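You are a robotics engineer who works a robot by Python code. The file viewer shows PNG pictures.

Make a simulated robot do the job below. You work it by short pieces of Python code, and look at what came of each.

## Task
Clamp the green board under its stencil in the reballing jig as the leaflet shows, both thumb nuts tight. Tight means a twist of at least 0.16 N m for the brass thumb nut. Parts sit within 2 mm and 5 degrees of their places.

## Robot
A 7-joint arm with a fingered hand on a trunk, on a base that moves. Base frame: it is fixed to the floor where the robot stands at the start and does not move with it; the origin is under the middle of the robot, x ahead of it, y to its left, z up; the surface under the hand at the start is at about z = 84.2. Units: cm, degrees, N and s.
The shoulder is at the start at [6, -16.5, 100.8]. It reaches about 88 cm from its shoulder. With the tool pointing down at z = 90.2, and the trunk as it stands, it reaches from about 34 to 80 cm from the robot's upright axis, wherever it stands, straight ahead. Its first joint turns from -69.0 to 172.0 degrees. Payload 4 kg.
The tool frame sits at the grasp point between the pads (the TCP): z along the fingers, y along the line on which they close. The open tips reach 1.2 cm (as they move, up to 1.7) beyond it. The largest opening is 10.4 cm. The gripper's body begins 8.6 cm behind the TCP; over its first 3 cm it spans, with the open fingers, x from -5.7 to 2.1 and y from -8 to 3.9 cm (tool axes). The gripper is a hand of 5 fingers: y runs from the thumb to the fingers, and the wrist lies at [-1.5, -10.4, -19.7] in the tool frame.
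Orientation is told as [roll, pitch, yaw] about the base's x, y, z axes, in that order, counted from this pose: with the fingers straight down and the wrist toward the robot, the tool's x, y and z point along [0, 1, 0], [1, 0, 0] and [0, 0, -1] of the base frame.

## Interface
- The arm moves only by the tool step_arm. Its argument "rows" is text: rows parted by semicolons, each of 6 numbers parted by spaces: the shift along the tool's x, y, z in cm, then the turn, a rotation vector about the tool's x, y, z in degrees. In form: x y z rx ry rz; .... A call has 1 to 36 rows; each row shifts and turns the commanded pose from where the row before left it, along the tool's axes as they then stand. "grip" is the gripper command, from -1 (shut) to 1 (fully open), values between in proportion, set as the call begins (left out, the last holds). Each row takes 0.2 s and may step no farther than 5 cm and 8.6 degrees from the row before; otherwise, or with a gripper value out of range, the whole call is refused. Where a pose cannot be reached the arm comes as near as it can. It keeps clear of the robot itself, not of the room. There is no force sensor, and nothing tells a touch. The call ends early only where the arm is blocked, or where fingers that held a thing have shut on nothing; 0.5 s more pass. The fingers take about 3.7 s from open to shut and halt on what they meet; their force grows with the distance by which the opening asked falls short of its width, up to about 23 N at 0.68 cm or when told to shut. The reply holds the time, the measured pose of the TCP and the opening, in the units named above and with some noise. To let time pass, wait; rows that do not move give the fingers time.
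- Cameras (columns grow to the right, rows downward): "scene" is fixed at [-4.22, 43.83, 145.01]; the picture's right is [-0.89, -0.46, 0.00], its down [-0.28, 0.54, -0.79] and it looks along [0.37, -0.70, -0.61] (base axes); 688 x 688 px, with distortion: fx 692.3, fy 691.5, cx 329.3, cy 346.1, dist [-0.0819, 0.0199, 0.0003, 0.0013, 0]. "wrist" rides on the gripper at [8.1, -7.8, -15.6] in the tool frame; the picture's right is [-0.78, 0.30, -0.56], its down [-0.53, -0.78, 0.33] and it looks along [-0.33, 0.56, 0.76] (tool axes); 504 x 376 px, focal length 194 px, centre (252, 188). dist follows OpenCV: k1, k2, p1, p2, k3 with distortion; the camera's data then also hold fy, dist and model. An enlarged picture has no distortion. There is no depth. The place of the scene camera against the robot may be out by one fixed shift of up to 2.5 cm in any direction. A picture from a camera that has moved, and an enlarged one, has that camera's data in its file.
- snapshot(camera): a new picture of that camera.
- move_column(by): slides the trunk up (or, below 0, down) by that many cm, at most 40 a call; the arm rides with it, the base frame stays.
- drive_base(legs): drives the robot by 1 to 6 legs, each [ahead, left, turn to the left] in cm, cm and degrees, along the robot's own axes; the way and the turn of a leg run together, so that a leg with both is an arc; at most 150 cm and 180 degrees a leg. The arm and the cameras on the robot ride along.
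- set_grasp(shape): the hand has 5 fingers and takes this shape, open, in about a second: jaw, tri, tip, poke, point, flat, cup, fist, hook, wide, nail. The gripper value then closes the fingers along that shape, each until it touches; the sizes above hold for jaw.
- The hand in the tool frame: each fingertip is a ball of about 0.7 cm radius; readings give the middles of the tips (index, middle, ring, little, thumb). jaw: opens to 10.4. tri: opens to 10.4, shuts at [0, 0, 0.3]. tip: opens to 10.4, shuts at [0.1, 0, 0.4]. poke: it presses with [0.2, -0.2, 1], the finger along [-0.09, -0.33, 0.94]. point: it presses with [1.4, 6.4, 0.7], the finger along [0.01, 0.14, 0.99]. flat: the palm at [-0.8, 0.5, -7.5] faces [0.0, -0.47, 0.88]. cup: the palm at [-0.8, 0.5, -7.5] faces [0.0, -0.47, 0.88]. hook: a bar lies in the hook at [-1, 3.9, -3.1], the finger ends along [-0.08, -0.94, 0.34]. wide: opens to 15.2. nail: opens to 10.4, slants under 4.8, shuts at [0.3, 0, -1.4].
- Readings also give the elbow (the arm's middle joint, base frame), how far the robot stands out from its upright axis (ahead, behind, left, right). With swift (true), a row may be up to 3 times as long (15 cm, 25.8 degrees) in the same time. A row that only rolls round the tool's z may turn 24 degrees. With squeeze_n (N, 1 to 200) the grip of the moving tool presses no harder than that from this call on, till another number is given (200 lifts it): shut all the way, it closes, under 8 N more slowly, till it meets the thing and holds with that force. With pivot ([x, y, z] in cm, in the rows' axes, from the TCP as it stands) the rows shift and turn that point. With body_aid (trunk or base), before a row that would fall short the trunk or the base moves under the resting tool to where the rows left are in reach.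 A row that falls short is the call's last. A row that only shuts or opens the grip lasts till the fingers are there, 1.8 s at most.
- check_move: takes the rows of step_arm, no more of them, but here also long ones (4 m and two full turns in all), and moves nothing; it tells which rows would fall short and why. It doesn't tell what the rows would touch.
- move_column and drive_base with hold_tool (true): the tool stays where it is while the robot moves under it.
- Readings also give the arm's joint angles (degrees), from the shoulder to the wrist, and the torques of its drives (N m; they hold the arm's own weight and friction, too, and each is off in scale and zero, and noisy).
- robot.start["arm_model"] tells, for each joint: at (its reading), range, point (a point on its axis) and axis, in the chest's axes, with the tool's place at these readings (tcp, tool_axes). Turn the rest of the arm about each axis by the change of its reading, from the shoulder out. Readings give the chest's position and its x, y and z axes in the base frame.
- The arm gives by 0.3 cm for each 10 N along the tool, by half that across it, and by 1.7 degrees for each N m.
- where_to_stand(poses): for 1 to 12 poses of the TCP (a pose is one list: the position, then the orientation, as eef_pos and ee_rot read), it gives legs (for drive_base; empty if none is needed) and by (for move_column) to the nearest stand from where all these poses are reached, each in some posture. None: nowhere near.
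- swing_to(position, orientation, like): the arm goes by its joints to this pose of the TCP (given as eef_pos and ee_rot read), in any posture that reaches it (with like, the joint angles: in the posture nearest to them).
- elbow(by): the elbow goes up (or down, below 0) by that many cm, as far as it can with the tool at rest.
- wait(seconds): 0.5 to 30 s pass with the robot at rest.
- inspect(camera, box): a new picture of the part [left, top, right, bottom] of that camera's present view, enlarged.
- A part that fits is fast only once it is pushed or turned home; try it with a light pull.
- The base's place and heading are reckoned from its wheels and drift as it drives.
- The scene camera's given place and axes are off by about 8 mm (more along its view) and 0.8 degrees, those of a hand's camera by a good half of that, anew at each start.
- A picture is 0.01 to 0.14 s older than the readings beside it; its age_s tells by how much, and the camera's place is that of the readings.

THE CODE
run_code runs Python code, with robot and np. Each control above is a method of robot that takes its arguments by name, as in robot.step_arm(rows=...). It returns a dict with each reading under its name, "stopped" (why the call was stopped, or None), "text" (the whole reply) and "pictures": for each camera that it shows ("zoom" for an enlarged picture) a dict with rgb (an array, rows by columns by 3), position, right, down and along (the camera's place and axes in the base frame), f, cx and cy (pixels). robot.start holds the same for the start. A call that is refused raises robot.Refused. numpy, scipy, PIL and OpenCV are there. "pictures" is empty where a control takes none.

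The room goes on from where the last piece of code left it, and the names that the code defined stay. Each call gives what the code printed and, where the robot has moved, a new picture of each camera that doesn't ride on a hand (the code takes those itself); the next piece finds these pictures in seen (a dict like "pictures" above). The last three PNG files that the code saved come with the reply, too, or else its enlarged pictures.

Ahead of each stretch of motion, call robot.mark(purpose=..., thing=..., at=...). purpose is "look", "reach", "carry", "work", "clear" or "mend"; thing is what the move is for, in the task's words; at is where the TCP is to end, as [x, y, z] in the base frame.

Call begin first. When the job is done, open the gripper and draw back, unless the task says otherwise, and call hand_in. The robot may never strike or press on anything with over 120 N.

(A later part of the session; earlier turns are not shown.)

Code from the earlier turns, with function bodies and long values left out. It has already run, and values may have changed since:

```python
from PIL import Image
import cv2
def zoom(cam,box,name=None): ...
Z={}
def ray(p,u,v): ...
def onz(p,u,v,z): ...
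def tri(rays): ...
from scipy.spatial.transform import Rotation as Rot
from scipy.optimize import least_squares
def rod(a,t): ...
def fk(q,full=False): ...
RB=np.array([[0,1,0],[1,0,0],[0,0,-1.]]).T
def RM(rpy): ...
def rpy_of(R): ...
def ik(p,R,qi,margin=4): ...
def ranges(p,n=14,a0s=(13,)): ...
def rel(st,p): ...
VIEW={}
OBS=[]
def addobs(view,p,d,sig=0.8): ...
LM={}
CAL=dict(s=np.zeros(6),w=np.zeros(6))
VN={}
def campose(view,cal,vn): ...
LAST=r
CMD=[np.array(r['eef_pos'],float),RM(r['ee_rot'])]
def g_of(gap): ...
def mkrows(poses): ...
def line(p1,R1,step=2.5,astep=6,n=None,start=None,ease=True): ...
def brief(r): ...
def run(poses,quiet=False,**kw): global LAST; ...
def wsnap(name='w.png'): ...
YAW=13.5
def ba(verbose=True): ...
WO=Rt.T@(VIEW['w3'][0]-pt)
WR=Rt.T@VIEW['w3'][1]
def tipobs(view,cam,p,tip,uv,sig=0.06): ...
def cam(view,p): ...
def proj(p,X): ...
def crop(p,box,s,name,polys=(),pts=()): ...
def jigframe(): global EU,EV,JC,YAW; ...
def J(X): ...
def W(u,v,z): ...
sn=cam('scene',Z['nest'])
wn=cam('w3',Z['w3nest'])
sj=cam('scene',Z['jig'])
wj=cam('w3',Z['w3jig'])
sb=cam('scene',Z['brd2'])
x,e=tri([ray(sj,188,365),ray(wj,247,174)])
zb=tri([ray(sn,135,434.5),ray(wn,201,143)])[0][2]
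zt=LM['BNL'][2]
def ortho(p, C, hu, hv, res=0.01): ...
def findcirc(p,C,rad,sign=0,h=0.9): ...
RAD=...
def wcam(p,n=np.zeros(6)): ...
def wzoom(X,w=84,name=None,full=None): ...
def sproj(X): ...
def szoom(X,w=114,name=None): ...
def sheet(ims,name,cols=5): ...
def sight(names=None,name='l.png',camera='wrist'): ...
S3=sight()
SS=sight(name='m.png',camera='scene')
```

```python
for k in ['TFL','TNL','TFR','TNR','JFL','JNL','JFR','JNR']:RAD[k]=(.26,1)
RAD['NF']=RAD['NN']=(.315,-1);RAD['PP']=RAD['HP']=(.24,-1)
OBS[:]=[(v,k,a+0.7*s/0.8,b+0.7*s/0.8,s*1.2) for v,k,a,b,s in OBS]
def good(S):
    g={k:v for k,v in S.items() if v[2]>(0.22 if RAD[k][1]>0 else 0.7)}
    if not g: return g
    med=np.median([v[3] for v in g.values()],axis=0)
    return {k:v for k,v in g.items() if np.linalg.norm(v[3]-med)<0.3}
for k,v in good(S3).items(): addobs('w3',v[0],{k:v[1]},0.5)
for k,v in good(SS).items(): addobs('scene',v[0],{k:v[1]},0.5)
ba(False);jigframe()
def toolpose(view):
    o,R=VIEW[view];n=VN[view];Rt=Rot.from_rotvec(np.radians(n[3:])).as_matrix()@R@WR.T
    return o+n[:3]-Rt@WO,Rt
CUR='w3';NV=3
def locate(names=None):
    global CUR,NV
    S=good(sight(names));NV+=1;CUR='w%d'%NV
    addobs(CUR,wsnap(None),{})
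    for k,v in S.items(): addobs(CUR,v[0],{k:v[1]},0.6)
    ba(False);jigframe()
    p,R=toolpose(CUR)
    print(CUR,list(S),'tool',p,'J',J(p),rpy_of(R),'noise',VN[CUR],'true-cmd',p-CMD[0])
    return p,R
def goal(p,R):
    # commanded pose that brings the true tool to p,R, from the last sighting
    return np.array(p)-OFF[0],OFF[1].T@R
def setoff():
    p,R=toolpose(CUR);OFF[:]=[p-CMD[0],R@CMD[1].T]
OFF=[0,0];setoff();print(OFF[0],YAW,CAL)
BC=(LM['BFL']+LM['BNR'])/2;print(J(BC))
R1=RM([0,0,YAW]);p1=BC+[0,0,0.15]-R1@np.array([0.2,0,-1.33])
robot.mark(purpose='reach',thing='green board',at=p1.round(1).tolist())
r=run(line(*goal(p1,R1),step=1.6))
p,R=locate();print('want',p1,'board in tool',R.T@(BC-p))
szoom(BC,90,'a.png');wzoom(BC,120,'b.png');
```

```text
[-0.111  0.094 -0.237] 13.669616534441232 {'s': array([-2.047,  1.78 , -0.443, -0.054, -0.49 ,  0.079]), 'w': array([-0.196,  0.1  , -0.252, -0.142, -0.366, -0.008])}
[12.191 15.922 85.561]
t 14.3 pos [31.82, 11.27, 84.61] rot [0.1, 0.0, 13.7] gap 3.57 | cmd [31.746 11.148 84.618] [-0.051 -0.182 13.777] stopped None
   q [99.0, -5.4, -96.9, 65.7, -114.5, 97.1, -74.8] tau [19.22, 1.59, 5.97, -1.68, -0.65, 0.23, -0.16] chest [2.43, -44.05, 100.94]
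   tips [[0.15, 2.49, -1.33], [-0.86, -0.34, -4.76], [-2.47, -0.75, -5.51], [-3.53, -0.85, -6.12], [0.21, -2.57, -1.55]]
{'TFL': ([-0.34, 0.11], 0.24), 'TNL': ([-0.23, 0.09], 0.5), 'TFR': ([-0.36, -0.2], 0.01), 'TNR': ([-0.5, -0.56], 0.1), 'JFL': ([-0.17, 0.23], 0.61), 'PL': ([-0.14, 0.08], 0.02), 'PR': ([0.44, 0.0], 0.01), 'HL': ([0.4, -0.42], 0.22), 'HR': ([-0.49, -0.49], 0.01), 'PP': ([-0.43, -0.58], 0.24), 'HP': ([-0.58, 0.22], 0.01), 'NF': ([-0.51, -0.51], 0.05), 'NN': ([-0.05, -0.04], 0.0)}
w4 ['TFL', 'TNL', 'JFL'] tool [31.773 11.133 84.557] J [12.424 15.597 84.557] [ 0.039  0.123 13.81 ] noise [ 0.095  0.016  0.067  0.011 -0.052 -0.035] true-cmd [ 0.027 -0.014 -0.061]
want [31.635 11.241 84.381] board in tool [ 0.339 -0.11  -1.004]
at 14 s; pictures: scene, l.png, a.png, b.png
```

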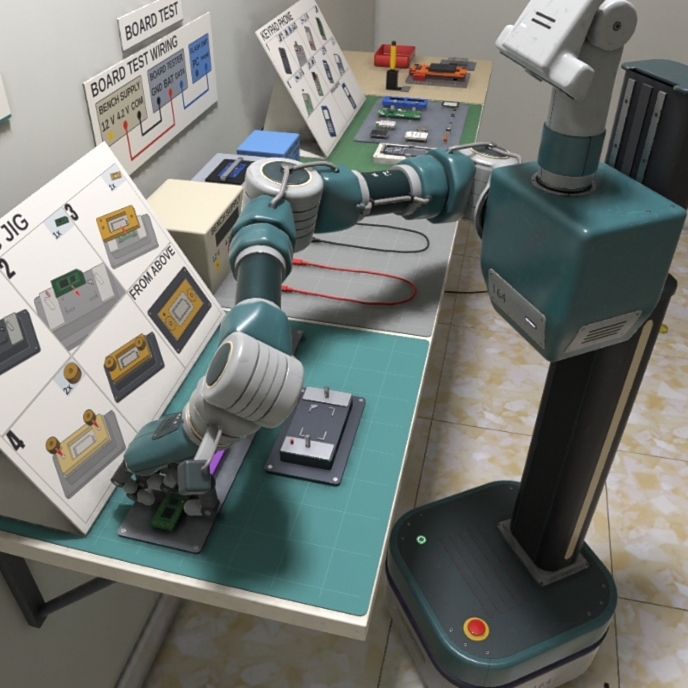

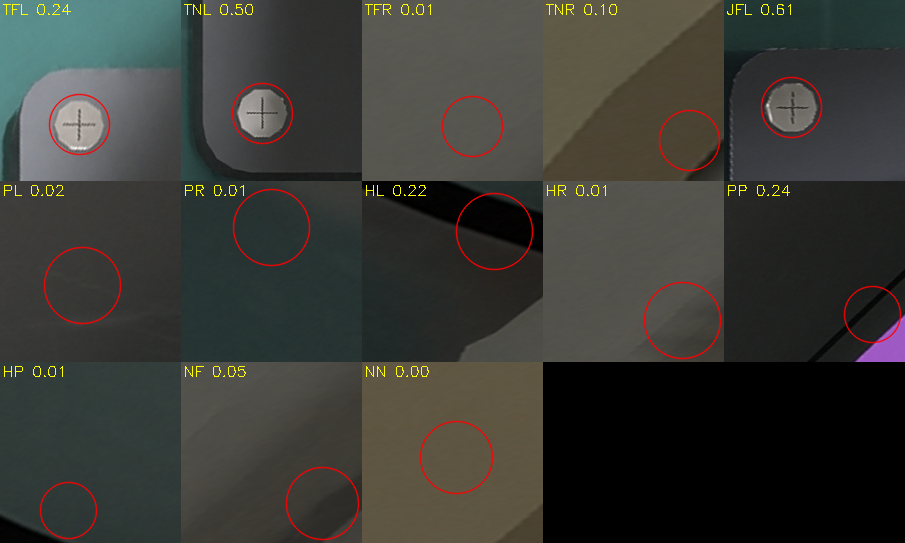

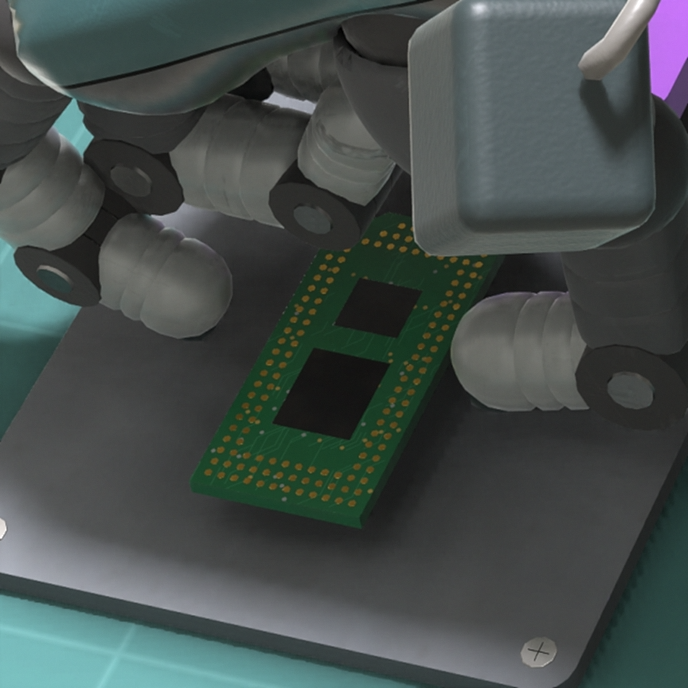

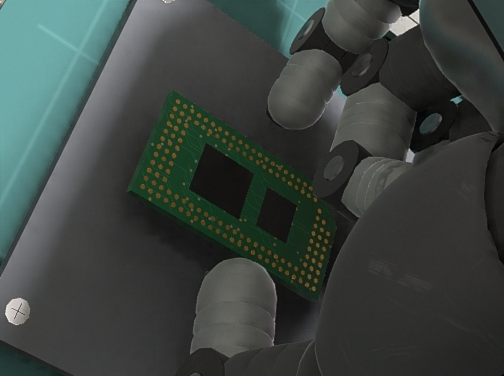

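```python
from scipy import ndimage as ndi
from scipy.spatial import cKDTree
def pads(p):
    im=cv2.GaussianBlur(p['rgb'].astype(np.float32),(0,0),0.7)
    s=(im[...,0]-0.75*im[...,1]-0.25*im[...,2])/(im.sum(2)/3+10)
    m=(s>0.08)&(im[...,0]>im[...,2]*1.35)
    lab,n=ndi.label(m);idx=np.arange(1,n+1)
    a=ndi.sum(m,lab,idx);c=np.array(ndi.center_of_mass(s*m,lab,idx))[:,::-1]+0.5
    return c,a
sb=cam('scene',Z['brd2']);zt=LM['BNL'][2]
cs=np.array([J(onz(sb,u+.5,v+.5,zt)) for u,v in [(83,515),(362,573),(605,116),(407,76),(305,120)]]);print(cs)
bc=np.array([(cs[[0,4],0].mean()+cs[[1,2],0].mean())/2,(cs[[0,1],1].mean()+cs[[2,3],1].mean())/2,zt]);print(bc,J((LM['BFL']+LM['BNR'])/2))
c,a=pads(sb);k=(a>0.65*np.median(a))&(a<1.35*np.median(a))
PADS=np.array([J(onz(sb,*u,zt))-bc for u in c[k]]);print(len(PADS),PADS.min(0),PADS.max(0))
def RJ(): return np.array([EU,EV,[0,0,1]]).T
BOUT=np.array([[1.3,2.6,0],[-1.3,2.6,0],[-1.3,-2.6,0],[.61,-2.6,0],[1.3,-1.9,0]])
def fitboard(ps,c0,R0=None):
    R0=RJ() if R0 is None else R0
    det=[]
    for p in ps:
        c,a=pads(p);k=(a>0.45*np.median(a))&(a<1.8*np.median(a));det.append(c[k])
    x=np.zeros(6)
    def pts(x): return c0+x[:3]+PADS@(Rot.from_rotvec(np.radians(x[3:])).as_matrix()@R0).T
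    for it in range(5):
        M=[]
        for p,d in zip(ps,det):
            uv=proj(p,pts(x));sc=p['f']/((c0-p['position'])@p['along']);T=cKDTree(d)
            if it==0:
                g=np.arange(-.6,.61,.03)*sc
                sh=max(((i,j) for i in g for j in g),key=lambda s:np.exp(-(T.query(uv+s)[0]/(.05*sc))**2).sum());uv=uv+sh
            dist,ix=T.query(uv);k=dist<(0.07 if it<3 else 0.035)*sc;M.append((k,d[ix[k]]))
        s=least_squares(lambda x:np.concatenate([(proj(p,pts(x)[k])-d).ravel() for p,(k,d) in zip(ps,M)]),x,loss='soft_l1',f_scale=.5);x=s.x
    R=Rot.from_rotvec(np.radians(x[3:])).as_matrix()@R0
    print('board J',J(c0+x[:3]),'tilt',Rot.from_matrix(RJ().T@R).as_rotvec(degrees=True),[int(k.sum()) for k,d in M],'rms',np.sqrt((s.fun**2).mean()).round(2))
    return c0+x[:3],R
BC=W(*bc)
pw=cam(CUR,wzoom(BC,100));ps=szoom(BC,100)
p,R=toolpose(CUR)
for v in ([pw],[ps],[pw,ps]):
    b,Rb=fitboard(v,BC);print('  in tool',R.T@(b-p))
pa=szoom(BC,90);pb=cam(CUR,wzoom(BC,120))
def ball(c,rad,pcam):
    d=c-pcam['position'];d/=np.linalg.norm(d);e1=np.cross(d,[0,0,1]);e1/=np.linalg.norm(e1);e2=np.cross(d,e1);t=np.linspace(0,2*np.pi,40)
    return c+rad*(np.cos(t)[:,None]*e1+np.sin(t)[:,None]*e2)
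ti=p+R@np.array(LAST['fingertips'][0]);tt=p+R@np.array(LAST['fingertips'][4])
crop(pa,[80,180,620,560],2,'a.png',[(ball(ti,.69,pa),(255,0,0)),(ball(tt,.81,pa),(255,0,0)),(b+BOUT@Rb.T,(255,255,0))])
crop(pb,[100,30,400,350],3,'b.png',[(ball(ti,.69,pb),(255,0,0)),(ball(tt,.81,pb),(255,0,0)),(b+BOUT@Rb.T,(255,255,0))])
print(CAL)
```

```text
[[13.535 18.585 85.45 ]
 [10.938 18.565 85.45 ]
 [10.92  13.387 85.45 ]
 [12.856 13.388 85.45 ]
 [13.538 14.085 85.45 ]]
[12.233 15.981 85.45 ] [12.232 15.976 85.454]
135 [-1.084 -2.408  0.   ] [1.131 2.399 0.   ]
board J [12.202 16.018 85.486] tilt [0.063 0.128 0.023] [135] rms 0.1
  in tool [ 0.422 -0.223 -0.928]
board J [12.195 16.032 85.512] tilt [-0.002  0.004 -0.017] [123] rms 0.16
  in tool [ 0.435 -0.231 -0.954]
board J [12.202 16.019 85.491] tilt [ 0.026  0.04  -0.005] [135, 123] rms 0.18
  in tool [ 0.423 -0.223 -0.933]
{'s': array([-2.257,  1.882, -0.302, -0.076, -0.514, -0.007]), 'w': array([-0.191,  0.088, -0.331, -0.138, -0.403, -0.048])}
at 14 s; pictures: a.png, b.png
```

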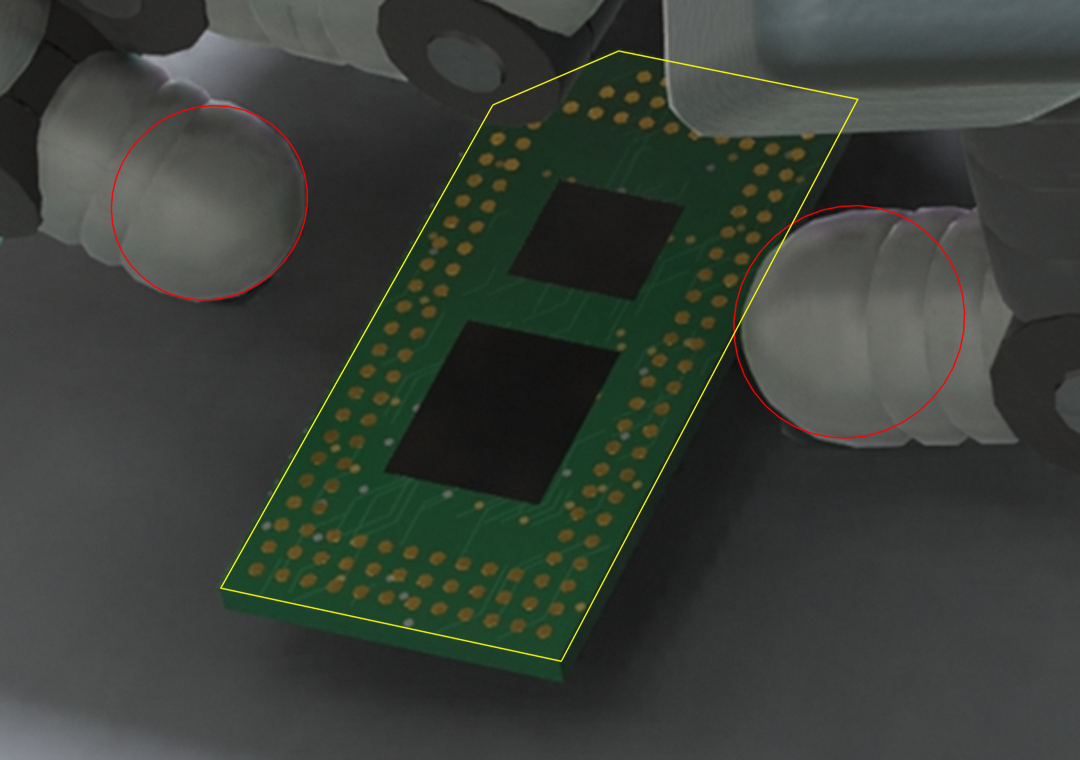

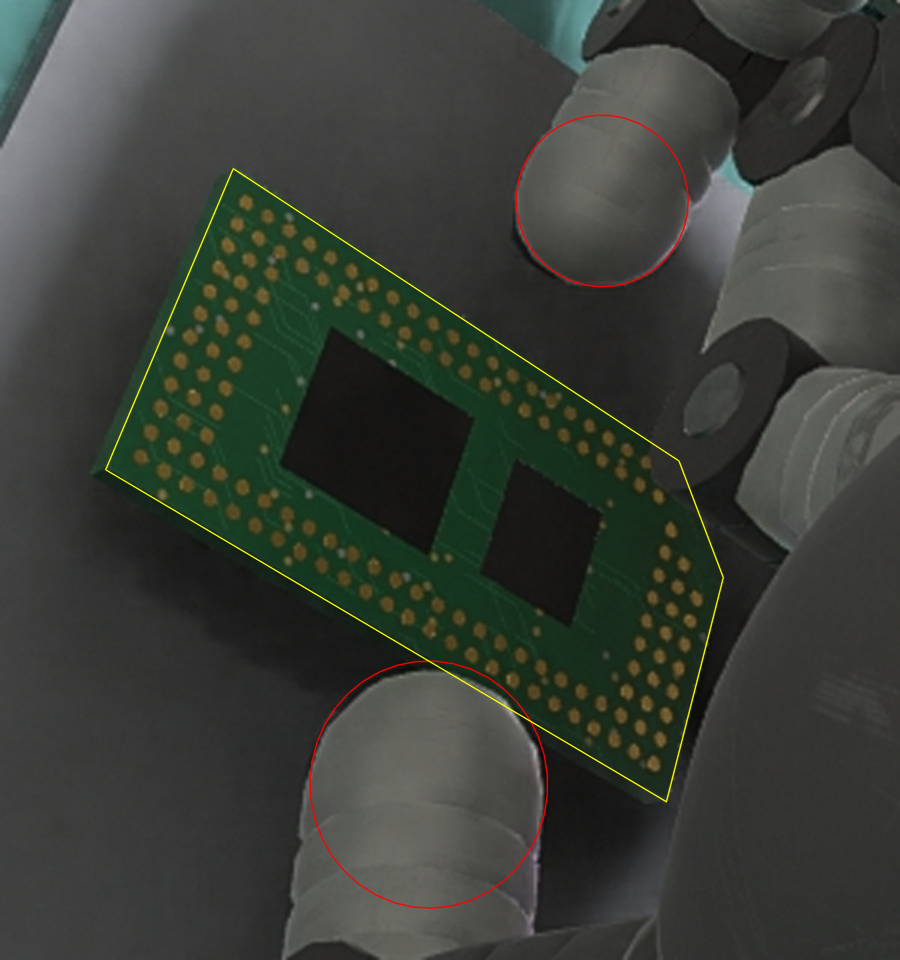

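```python
def shift(d,n=1,**kw):
    return run(line(CMD[0]+np.array(d),CMD[1],n=n),**kw)
d=R@np.array([0.22,-0.2,0.27])
robot.mark(purpose='reach',thing='green board',at=(CMD[0]+d).round(1).tolist())
r=shift(d)
r=shift([0,0,0],grip=-1,squeeze_n=5)
def boardlook(c0,names=None):
    p,R=locate(names)
    pw=cam(CUR,wzoom(c0,110,'b.png'));ps=szoom(c0,100,'a.png')
    for v in ([pw],[pw,ps]):
        b,Rb=fitboard(v,c0);print('  in tool',R.T@(b-p),Rot.from_matrix(R.T@Rb@RB).as_rotvec(degrees=True))
    return p,R,b,Rb
p,R,b,Rb=boardlook(BC,['TFL','TNL','JFL'])
```

```text
t 14.9 pos [31.59, 11.32, 84.36] rot [0.1, 0.0, 13.7] gap 3.57 | cmd [31.498 11.314 84.349] [-0.051 -0.182 13.777] stopped None
   q [98.8, -5.7, -97.0, 65.6, -114.5, 97.0, -74.5] tau [18.18, 1.42, 6.11, -1.06, -0.81, 0.16, -0.12] chest [2.43, -44.04, 100.94]
   tips [[0.15, 2.49, -1.33], [-0.86, -0.34, -4.76], [-2.47, -0.75, -5.51], [-3.53, -0.85, -6.12], [0.21, -2.57, -1.55]]
t 16.2 pos [31.55, 11.25, 84.5] rot [0.2, 0.0, 13.7] gap 2.06 | cmd [31.498 11.314 84.349] [-0.051 -0.182 13.777] stopped None
   q [98.8, -5.7, -97.0, 65.6, -114.5, 97.0, -74.5] tau [18.21, 1.85, 5.73, -1.32, -0.69, 0.19, -0.21] chest [2.41, -44.08, 100.95]
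   tips [[0.32, 1.63, -1.42], [-0.89, -0.41, -5.05], [-2.54, -0.75, -5.94], [-3.56, -0.9, -6.48], [0.27, -2.01, -1.47]]
{'TFL': ([0.01, -0.01], 0.27), 'TNL': ([0.03, -0.03], 0.58), 'JFL': ([0.05, -0.04], 0.61)}
w5 ['TFL', 'TNL', 'JFL'] tool [31.588 11.174 84.377] J [12.246 15.685 84.377] [ 0.071  0.178 13.863] noise [-0.029  0.013  0.009  0.039 -0.026 -0.059] true-cmd [ 0.09  -0.14   0.028]
board J [12.115 16.025 85.547] tilt [ 0.012 -3.982  1.364] [118] rms 0.11
  in tool [ 0.342 -0.134 -1.17 ] [-4.159 -0.066 -1.243]
board J [12.117 16.024 85.549] tilt [-0.045 -4.115  1.324] [118, 103] rms 0.16
  in tool [ 0.34  -0.132 -1.172] [-4.292 -0.122 -1.202]
at 16 s; pictures: scene, l.png, b.png, a.png
```

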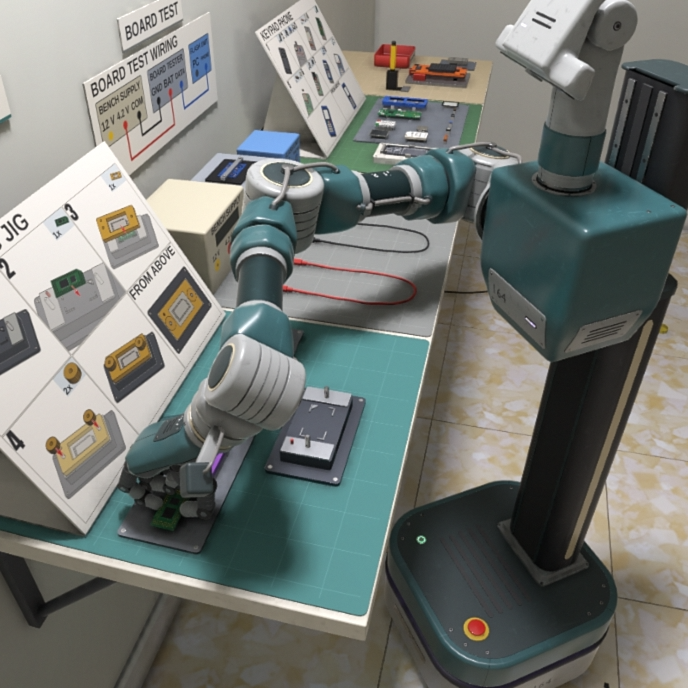

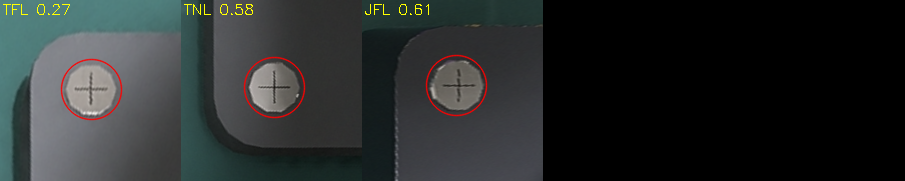

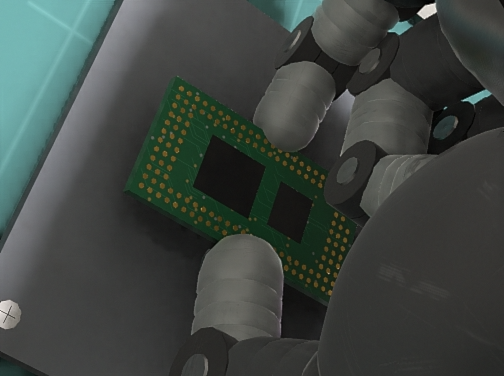

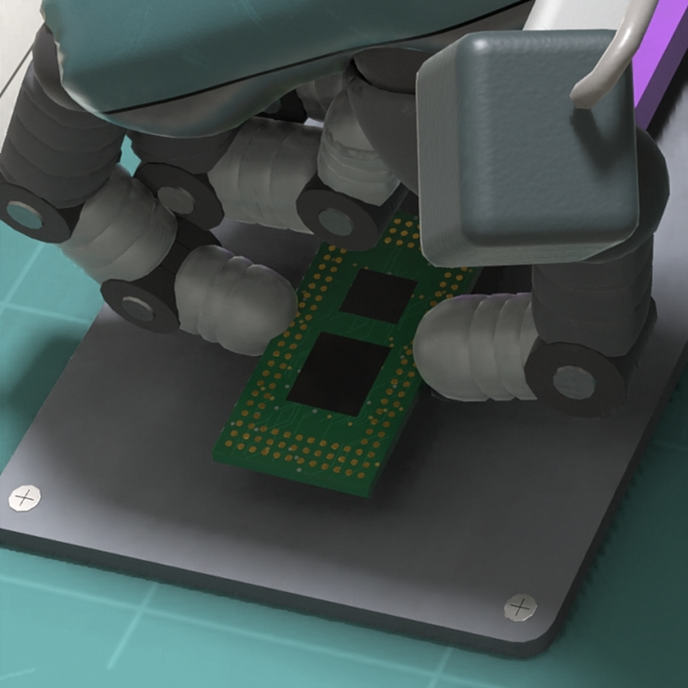

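```python
def arc(p1,R1,zc,up=(),step=2.2,down=(),astep=7):
    # lift by the rows in up, a rounded way at height zc, then down by the rows in down
    p0,R0=CMD[0].copy(),CMD[1];out=[]
    for u in up: p0=p0+[0,0,u];out.append((p0,R0))
    pe=np.array(p1)+[0,0,sum(down)]
    t=np.linspace(0,1,200)[:,None]
    zz=max(zc,(zc-0.125*(p0[2]+pe[2]))/0.75)
    a=np.r_[p0[:2]*.92+pe[:2]*.08,zz];b=np.r_[pe[:2]*.92+p0[:2]*.08,zz]
    C=(1-t)**3*p0+3*t*(1-t)**2*a+3*t*t*(1-t)*b+t**3*pe
    L=np.r_[0,np.cumsum(np.linalg.norm(np.diff(C,axis=0),axis=1))]
    rv=Rot.from_matrix(R1@R0.T).as_rotvec()
    n=int(np.ceil(max(L[-1]/step,np.degrees(np.linalg.norm(rv))*1.35/astep/1.15)))
    s=np.arange(1,n+1)/n;s=s-0.35*np.sin(2*np.pi*s)/(2*np.pi)
    for x in s: out.append((np.array([np.interp(x*L[-1],L,C[:,i]) for i in range(3)]),Rot.from_rotvec(rv*x).as_matrix()@R0))
    for u in down: pe=pe-[0,0,u];out.append((pe,R1))
    return out
def nestz(): return LM['SL'][2]-1.98
bt=R.T@(b-p);Rbt=R.T@Rb
R1=RJ()@Rbt.T;tgt=W(0,0,nestz()+0.24+1.0);p1=tgt-R1@bt
OFF[:]=[np.zeros(3),R@CMD[1].T]
path=arc(*goal(p1,R1),90.3,up=(.5,.8,.8),down=(1.2,.9,.5))
for x in path: print(J(x[0]).round(1),end='')
robot.mark(purpose='carry',thing='green board',at=p1.round(1).tolist())
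r=run(path)
p,R,b,Rb=boardlook(tgt)
```

```text
[12.2 15.8 84.8][12.2 15.8 85.6][12.2 15.8 86.4][11.7 15.2 87.6][10.8 14.  88.6][ 9.6 12.4 89.4][ 8.1 10.4 89.9][ 6.4  8.1 90.3][ 4.6  5.8 90.4][ 3.1  3.7 90.3][ 1.8  2.  90. ][ 0.8  0.6 89.6][ 0.  -0.3 88.9][ 0.  -0.3 87.7][ 0.  -0.3 86.8][ 0.  -0.3 86.3]clock: 17.4
eef_pos: [31.17, 10.52, 87.55]
ee_rot: [0.2, 0.0, 13.7]
finger_gap: 0.61
shape: nail
fingertips: [[0.38, 0.79, -1.45], [-0.85, -0.4, -4.77], [-2.58, -0.72, -5.54], [-3.57, -0.8, -6.14], [0.3, -1.14, -1.43]]
joint angles: [101.7, -5.0, -95.2, 67.2, -112.6, 99.5, -75.0]
joint torques: [18.5, 1.91, 6.18, -1.54, -0.67, 0.24, -0.18]
elbow: [36.14, -22.22, 107.27]
joints allow a turn about the tool's z of: [40.0, -90.0]
trunk travel left (down, up): [-50.4, 40.6]
robot x, y, heading: [1.89, -44.65, 50.2]
stands out: [65.5, 24.0, 24.0, 24.0]
chest position: [2.43, -44.09, 100.94]
chest axes: [[0.6434, 0.7655, -0.0029], [-0.7655, 0.6434, 0.0006], [0.0023, 0.0019, 1.0]]
stopped in row 4: the held thing left the tool; the commanded pose is now the measured one
t 17.4 pos [31.17, 10.52, 87.55] rot [0.2, 0.0, 13.7] gap 0.61 | cmd [31.17 10.52 87.55] [ 0.2  0.  13.7] stopped stopped in row 4: the held thing left the tool; the commanded pose is now the measured one
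   q [101.7, -5.0, -95.2, 67.2, -112.6, 99.5, -75.0] tau [18.5, 1.91, 6.18, -1.54, -0.67, 0.24, -0.18] chest [2.43, -44.09, 100.94]
   tips [[0.38, 0.79, -1.45], [-0.85, -0.4, -4.77], [-2.58, -0.72, -5.54], [-3.57, -0.8, -6.14], [0.3, -1.14, -1.43]]
{'TFL': ([0.07, -0.12], 0.29), 'TNL': ([0.07, -0.11], 0.56), 'TFR': ([0.02, 0.03], 0.02), 'TNR': ([-0.56, -0.17], 0.01), 'JFL': ([0.08, -0.12], 0.6), 'JFR': ([0.08, -0.18], 0.6), 'PL': ([0.43, -0.31], 0.02), 'PR': ([0.08, -0.13], 1.12), 'HL': ([0.03, 0.44], 0.01), 'HR': ([-0.34, -0.48], 0.02), 'PP': ([-0.29, 0.58], 0.03), 'HP': ([0.57, -0.54], 0.01), 'NF': ([-0.09, 0.16], 0.0), 'NN': ([0.02, 0.41], 0.0)}
w6 ['TFL', 'TNL', 'JFL', 'JFR', 'PR'] tool [31.215 10.441 87.494] J [11.698 15.076 87.494] [ 0.064  0.038 13.866] noise [-0.07   0.053  0.017  0.07   0.026 -0.004] true-cmd [ 0.045 -0.079 -0.056]
Traceback (most recent call last):
  File "code24", line 25, in <module>
    p,R,b,Rb=boardlook(tgt)
             ~~~~~~~~~^^^^^
  File "code23", line 9, in boardlook
    pw=cam(CUR,wzoom(c0,110,'b.png'));ps=szoom(c0,100,'a.png')
  File "code18", line 2, in cam
    o,R=campose(view,CAL,VN);q=dict(p);q.update(position=o,right=R[:,0],down=R[:,1],along=R[:,2]);return q
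                               ~~~~^^^
TypeError: 'NoneType' object is not iterable
at 17 s; pictures: scene, l.png
```

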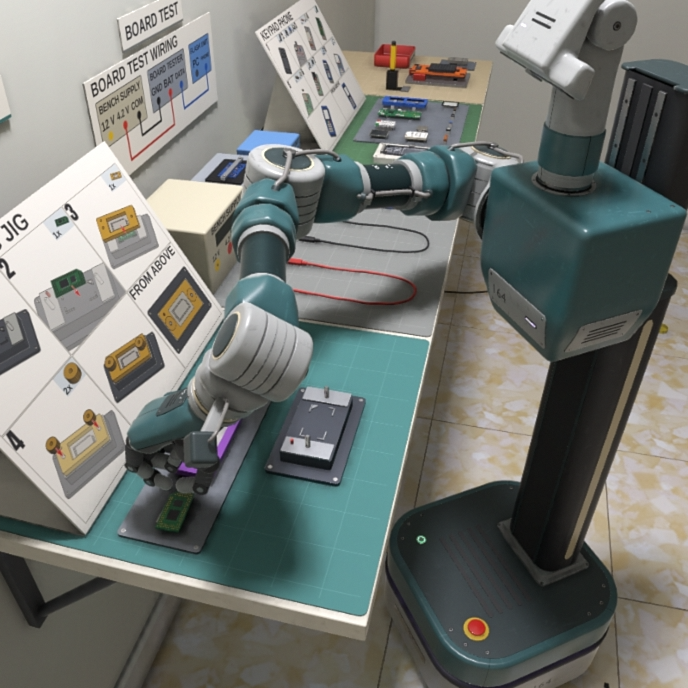

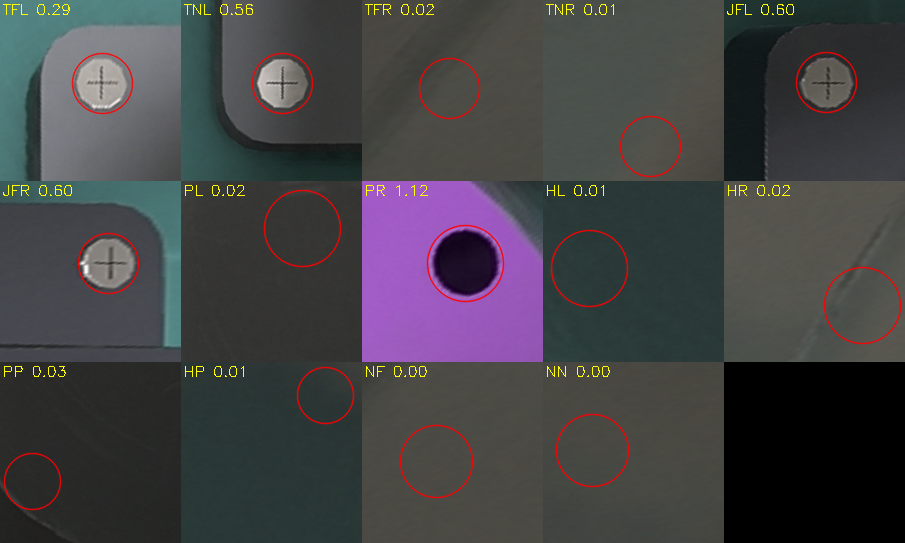

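```python
p,R=toolpose(CUR)
pw=cam(CUR,wzoom(BC,100,'b.png'));ps=szoom(BC,80,'a.png')
for v in ([pw],[ps],[pw,ps]):
    b,Rb=fitboard(v,BC-0.4*EU);print('  in tool',R.T@(b-p))
wzoom(p+R@np.array([0.3,0,-1.2]),60,'c.png');print(LM['TFL'])
```

```text
board J [11.912 16.005 84.996] tilt [-0.784 -3.027 -0.036] [31] rms 0.68
  in tool [0.926 0.218 2.498]
board J [12.456 15.114 83.928] tilt [-2.05  -2.635 -0.256] [40] rms 1.1
  in tool [0.032 0.76  3.565]
board J [11.703 16.191 85.45 ] tilt [ 0.44  -3.593  0.737] [24, 33] rms 0.98
  in tool [1.113 0.009 2.044]
[34.798 15.768 84.445]
at 17 s; pictures: b.png, a.png, c.png
```

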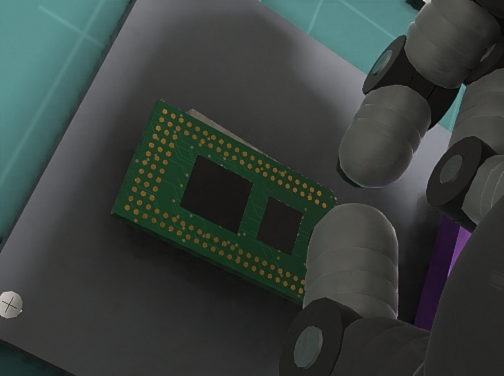

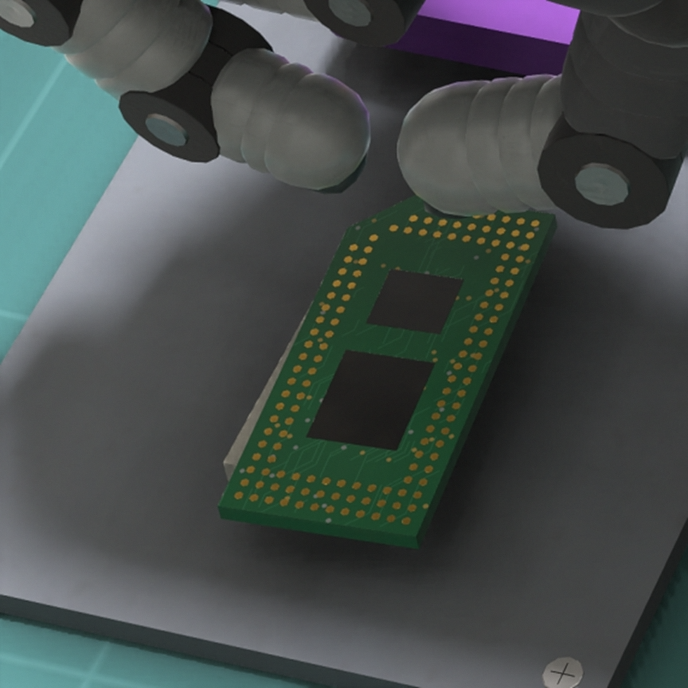

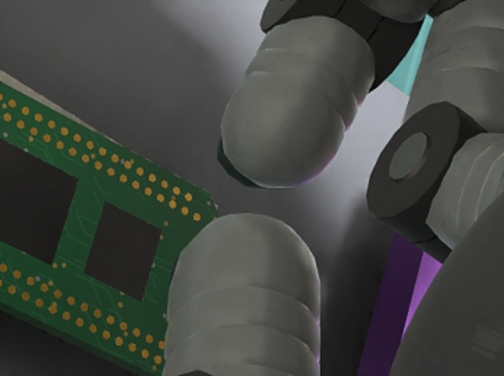

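```python
def rz(a): return Rot.from_euler('z',a,degrees=True).as_matrix()
def coarse(p,c0,yaws=np.arange(-12,12.1,1),h=0.9):
    c,a=pads(p);k=(a>0.45*np.median(a))&(a<1.8*np.median(a))
    D=np.array([onz(p,*u,c0[2]) for u in c[k]])[:,:2]-c0[:2];best=(0,)
    for y in yaws:
        M=(PADS@(rz(y)@RJ()).T)[:,:2];dd=(D[:,None]-M[None]).reshape(-1,2)
        H,ex,ey=np.histogram2d(dd[:,0],dd[:,1],bins=int(h*100),range=[[-h,h],[-h,h]]);H=ndi.gaussian_filter(H,1.5)
        i,j=np.unravel_index(H.argmax(),H.shape)
        if H[i,j]>best[0]:best=(H[i,j],c0+[ex[i]+.01,ey[j]+.01,0],rz(y)@RJ())
    return best[1:]
c0,R0=coarse(ps,BC)
for v in ([pw],[ps],[pw,ps]):
    b,Rb=fitboard(v,c0,R0);print('  in tool',R.T@(b-p))
ti=p+R@np.array(LAST['fingertips'][0]);tt=p+R@np.array(LAST['fingertips'][4])
pa=szoom((ti+tt)/2,44);pb=cam(CUR,wzoom((ti+tt)/2,70))
crop(pa,[0,0,688,688],1,'a.png',[(ball(ti,.69,pa),(255,0,0)),(ball(tt,.81,pa),(255,0,0))])
crop(pb,[100,0,400,376],2,'b.png',[(ball(ti,.69,pb),(255,0,0)),(ball(tt,.81,pb),(255,0,0))])
print(CAL)
```

```text
board J [11.617 16.138 85.518] tilt [0.047 0.112 3.948] [106] rms 0.09
  in tool [ 1.06  -0.077  1.977]
board J [11.639 16.117 85.486] tilt [-0.01  -0.015  3.9  ] [132] rms 0.12
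  in tool [ 1.039 -0.055  2.009]
board J [11.627 16.134 85.509] tilt [ 0.009 -0.01   3.928] [106, 132] rms 0.17
  in tool [ 1.056 -0.067  1.986]
{'s': array([-2.211,  1.887, -0.302, -0.072, -0.49 ,  0.004]), 'w': array([-0.189,  0.089, -0.352, -0.13 , -0.404,  0.009])}
at 17 s; pictures: a.png, b.png
```

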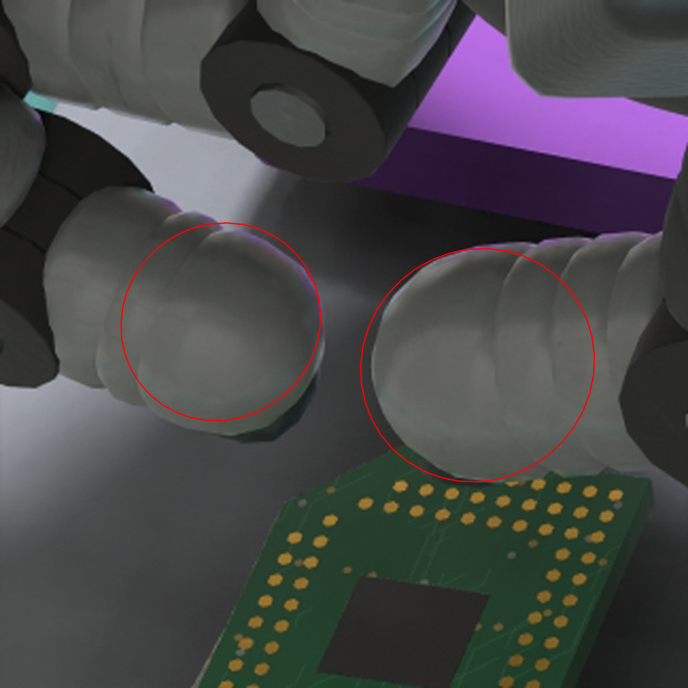

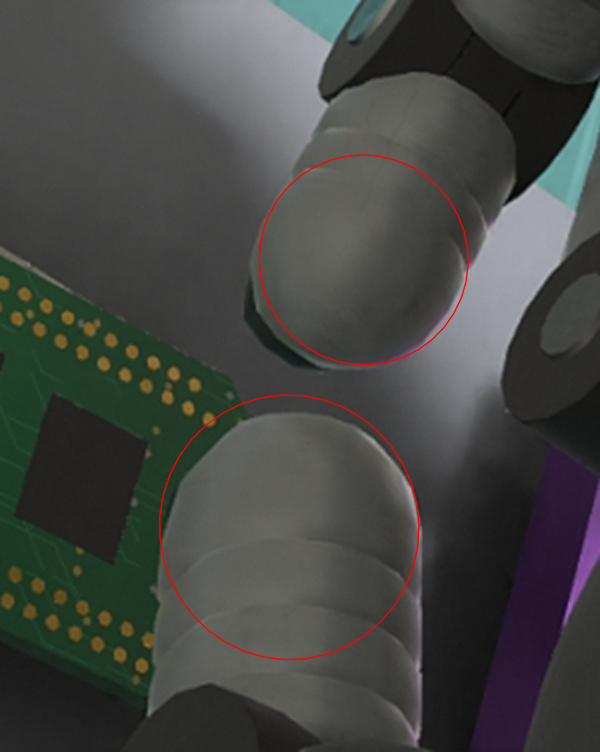

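```python
BC=b.copy();RBd=Rb.copy()
u=np.array([0.04,4,0.12]);u/=np.linalg.norm(u);v=np.array([1.,0,0]);v-=u*(u@v);v/=np.linalg.norm(v)
Rbt=np.array([u,v,np.cross(u,v)]).T
R1=RBd@Rbt.T;bt=np.array([0.28,-0.1,-1.44-0.12]);p1=BC-R1@bt
print(p1,rpy_of(R1))
setoff();print(OFF[0])
robot.mark(purpose='mend',thing='green board',at=p1.round(1).tolist())
r=run(line(*goal(p1+[0,0,1.8],R1),n=4),grip=g_of(3.5))
assert r['finger_gap']>3.3
r=run(line(*goal(p1,R1),n=3))
p,R=locate(['TFL','TNL','JFL'])
def boardlook(c0,R0,names=None,loc=True):
    p,R=locate(names) if loc else toolpose(CUR)
    pw=cam(CUR,wzoom(c0,110,'b.png'));ps=szoom(c0,100,'a.png')
    for v in ([pw],[pw,ps]):
        b,Rb=fitboard(v,c0,R0);print('  in tool',R.T@(b-p),Rot.from_matrix(R.T@Rb@RB).as_rotvec(degrees=True))
    return p,R,b,Rb
p,R,b,Rb=boardlook(BC,RBd,loc=False)
```

```text
[31.117 11.228 83.953] [ 0.009 -1.729 17.069]
[ 0.045 -0.079 -0.056]
t 18.7 pos [31.18, 11.53, 85.72] rot [-0.2, -2.0, 17.1] gap 3.5 | cmd [31.072 11.307 85.809] [ 0.142 -1.774 16.899] stopped None
   q [100.5, -5.6, -97.2, 67.4, -115.1, 96.5, -76.2] tau [18.32, 2.24, 6.0, -1.15, -0.87, 0.15, -0.18] chest [2.42, -44.05, 100.94]
   tips [[0.23, 2.48, -1.37], [-0.91, -0.41, -4.71], [-2.58, -0.72, -5.54], [-3.57, -0.8, -6.14], [0.26, -2.5, -1.51]]
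t 19.9 pos [31.07, 11.37, 83.98] rot [0.0, -1.9, 17.0] gap 3.5 | cmd [31.072 11.307 84.009] [ 0.142 -1.774 16.899] stopped None
   q [96.5, -5.2, -94.6, 68.1, -119.8, 97.9, -76.1] tau [18.15, 1.07, 6.3, -1.29, -0.74, 0.14, -0.15] chest [2.43, -44.06, 100.94]
   tips [[0.23, 2.48, -1.37], [-0.91, -0.41, -4.71], [-2.58, -0.72, -5.54], [-3.57, -0.8, -6.14], [0.26, -2.5, -1.51]]
{'TFL': ([-0.0, -0.1], 0.22), 'TNL': ([-0.04, -0.1], 0.58), 'JFL': ([-0.07, -0.2], 0.62)}
w7 ['TFL', 'TNL', 'JFL'] tool [31.151 11.207 83.93 ] J [11.824 15.834 83.93 ] [-0.061 -1.766 17.079] noise [ 0.037  0.054 -0.069  0.059 -0.026  0.016] true-cmd [ 0.078 -0.1   -0.079]
board J [11.62  16.112 85.508] tilt [0.062 0.077 3.944] [113] rms 0.13
  in tool [ 0.288 -0.139 -1.584] [ 1.84   0.134 -0.588]
board J [11.62  16.112 85.516] tilt [0.021 0.04  3.927] [113, 118] rms 0.19
  in tool [ 0.287 -0.139 -1.591] [ 1.805  0.092 -0.572]
at 20 s; pictures: scene, l.png, b.png, a.png
```

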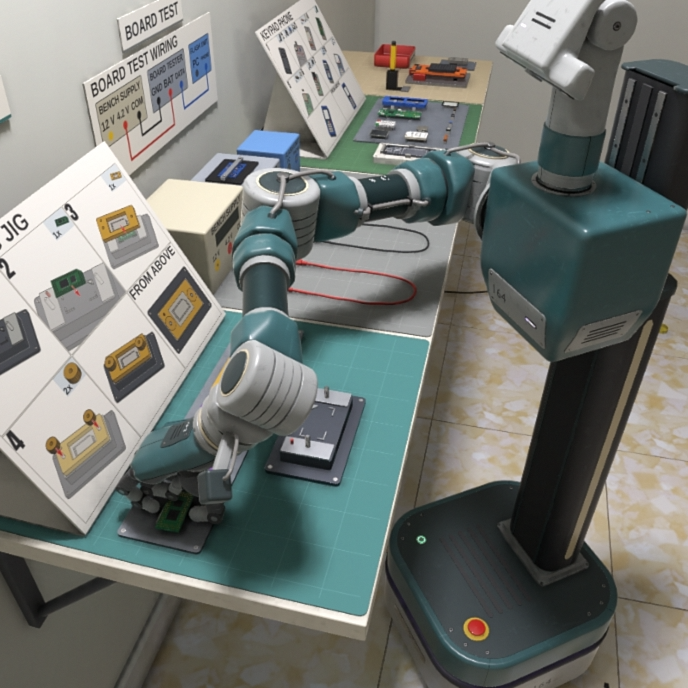

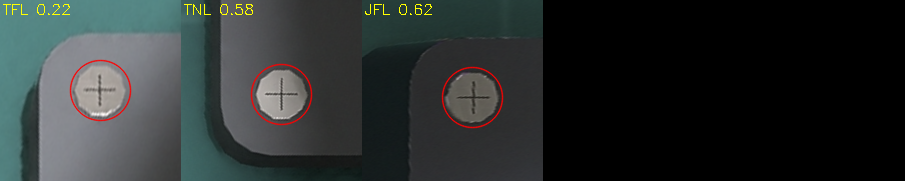

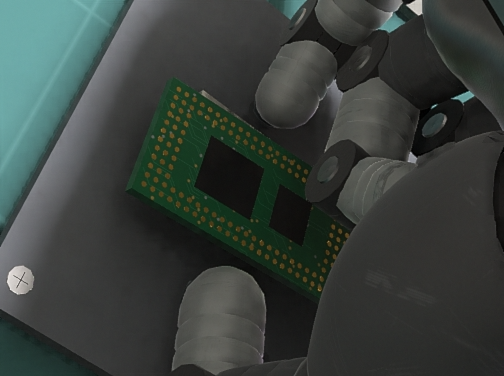

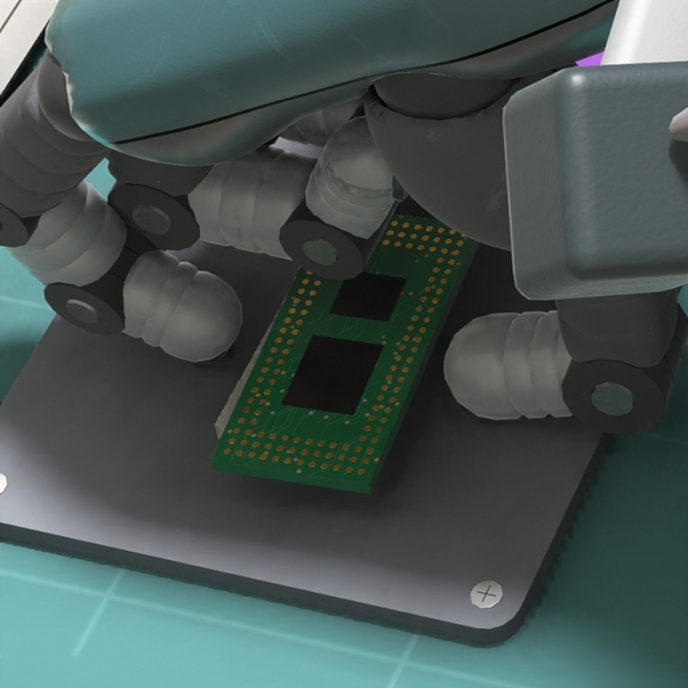

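```python
zp=b[2]-0.24
print(J(onz(ps,223,462,zp)),J(onz(ps,307,315,zp)),J(onz(pw,191,109,zp)),J(onz(pw,260,149,zp)))
print(J(tri([ray(ps,223,462),ray(pw,191,109)])[0]))
print([J(x) for x in b+BOUT@Rb.T])
```

```text
[13.121 18.017 85.276] [13.092 15.605 85.276] [13.077 18.043 85.276] [13.139 16.227 85.276]
[13.081 18.049 85.312]
[array([12.739, 18.795, 85.516]), array([10.145, 18.617, 85.518]), array([10.501, 13.429, 85.516]), array([12.406, 13.56 , 85.514]), array([13.047, 14.305, 85.514])]
at 20 s; pictures: none, as the robot has not moved
```

```python
d=0.36*Rb[:,0]+np.array([0,0,0.02])
robot.mark(purpose='mend',thing='green board',at=(CMD[0]+d).round(1).tolist())
r=shift(d)
r=shift([0,0,0],grip=g_of(2.2),squeeze_n=3)
p,R,b,Rb=boardlook(BC+0.4*Rb[:,0],RBd,['TFL','TNL','JFL'])
```

```text
t 20.5 pos [31.43, 11.46, 84.09] rot [0.0, -1.9, 17.0] gap 3.5 | cmd [31.416 11.416 84.029] [ 0.142 -1.774 16.899] stopped None
   q [96.5, -5.0, -94.7, 67.7, -119.8, 97.6, -76.6] tau [19.44, 1.41, 6.06, -0.95, -0.73, 0.19, -0.2] chest [2.44, -44.06, 100.94]
   tips [[0.23, 2.48, -1.37], [-0.91, -0.41, -4.71], [-2.58, -0.72, -5.54], [-3.57, -0.8, -6.14], [0.26, -2.5, -1.51]]
t 21.8 pos [31.43, 11.46, 84.1] rot [0.0, -1.9, 17.0] gap 2.21 | cmd [31.416 11.416 84.029] [ 0.142 -1.774 16.899] stopped None
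   q [96.6, -5.0, -94.7, 67.7, -119.8, 97.6, -76.6] tau [18.42, 1.14, 6.65, -0.96, -0.74, 0.21, -0.14] chest [2.43, -44.05, 100.94]
   tips [[0.34, 1.69, -1.39], [-0.87, -0.48, -5.08], [-2.5, -0.65, -5.96], [-3.57, -0.84, -6.58], [0.18, -1.97, -1.5]]
{'TFL': ([-0.02, 0.03], 0.24), 'TNL': ([0.02, 0.01], 0.58), 'JFL': ([0.05, 0.05], 0.62)}
w8 ['TFL', 'TNL', 'JFL'] tool [31.527 11.344 83.99 ] J [12.22 15.88 83.99] [-0.004 -1.752 17.121] noise [-0.033 -0.     0.042  0.01  -0.025 -0.062] true-cmd [ 0.112 -0.072 -0.038]
board J [12.046 16.205 85.533] tilt [-0.362  0.145  4.67 ] [116] rms 0.11
  in tool [ 0.334 -0.108 -1.547] [ 1.908 -0.334 -1.278]
board J [12.062 16.192 85.518] tilt [-0.481  0.092  4.602] [116, 123] rms 0.23
  in tool [ 0.321 -0.093 -1.531] [ 1.858 -0.455 -1.212]
at 22 s; pictures: scene, l.png, b.png, a.png
```

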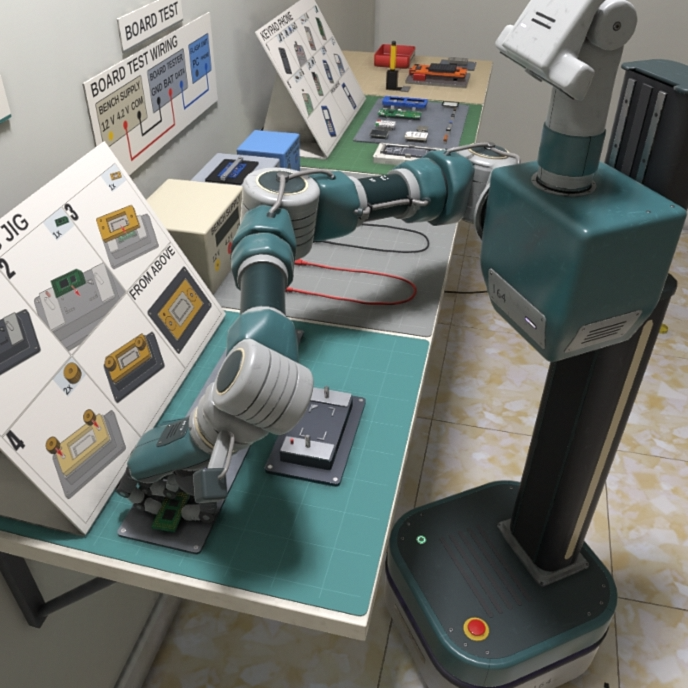

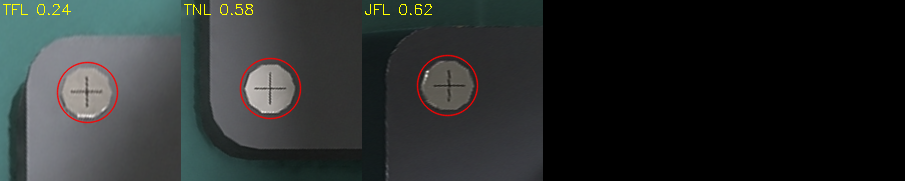

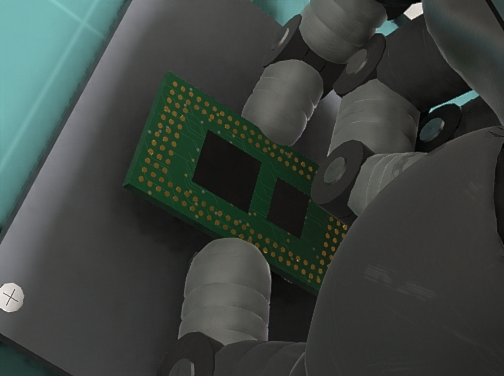

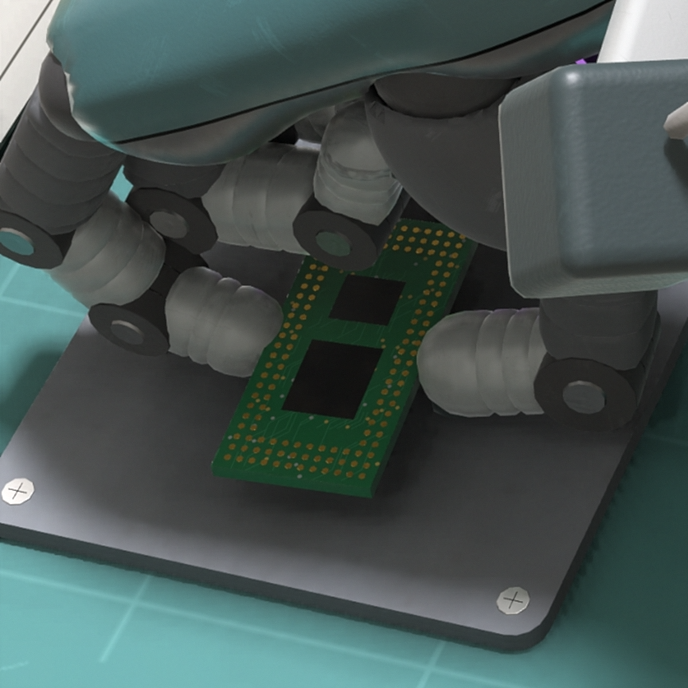

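```python
bt=R.T@(b-p);Rbt=R.T@Rb
robot.mark(purpose='carry',thing='green board',at=(CMD[0]+[0,0,1.0]).round(1).tolist())
r=run([(CMD[0]+[0,0,z],CMD[1]) for z in (.4,1.0)])
p,R,b,Rb=boardlook(b+[0,0,1.0],Rb,['TFL','TNL','JFL'])
```

```text
t 22.7 pos [31.41, 11.48, 85.03] rot [0.0, -1.9, 17.0] gap 2.21 | cmd [31.416 11.416 85.029] [ 0.142 -1.774 16.899] stopped None
   q [97.4, -5.1, -94.2, 67.5, -119.3, 98.1, -77.1] tau [19.06, 0.99, 6.17, -1.19, -0.65, 0.21, -0.18] chest [2.43, -44.05, 100.94]
   tips [[0.32, 1.83, -1.35], [-0.88, -0.38, -5.04], [-2.48, -0.64, -5.76], [-3.76, -0.78, -6.35], [0.17, -2.04, -1.46]]
{'TFL': ([0.13, 0.01], 0.29), 'TNL': ([0.07, 0.01], 0.5), 'JFL': ([0.05, -0.07], 0.64)}
w9 ['TFL', 'TNL', 'JFL'] tool [31.435 11.347 84.969] J [12.122 15.894 84.969] [ 0.048 -1.743 17.107] noise [-0.018 -0.037 -0.081 -0.002  0.028 -0.015] true-cmd [ 0.02  -0.069 -0.06 ]
board J [11.942 16.209 86.422] tilt [-1.166  0.02   4.162] [117] rms 0.14
  in tool [ 0.326 -0.117 -1.458] [ 1.798 -1.201 -0.792]
board J [11.738 16.343 86.799] tilt [-0.853  5.104  4.463] [49, 54] rms 0.61
  in tool [ 0.472 -0.301 -1.84 ] [ 6.869 -0.734 -1.085]
at 23 s; pictures: scene, l.png, b.png, a.png
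```

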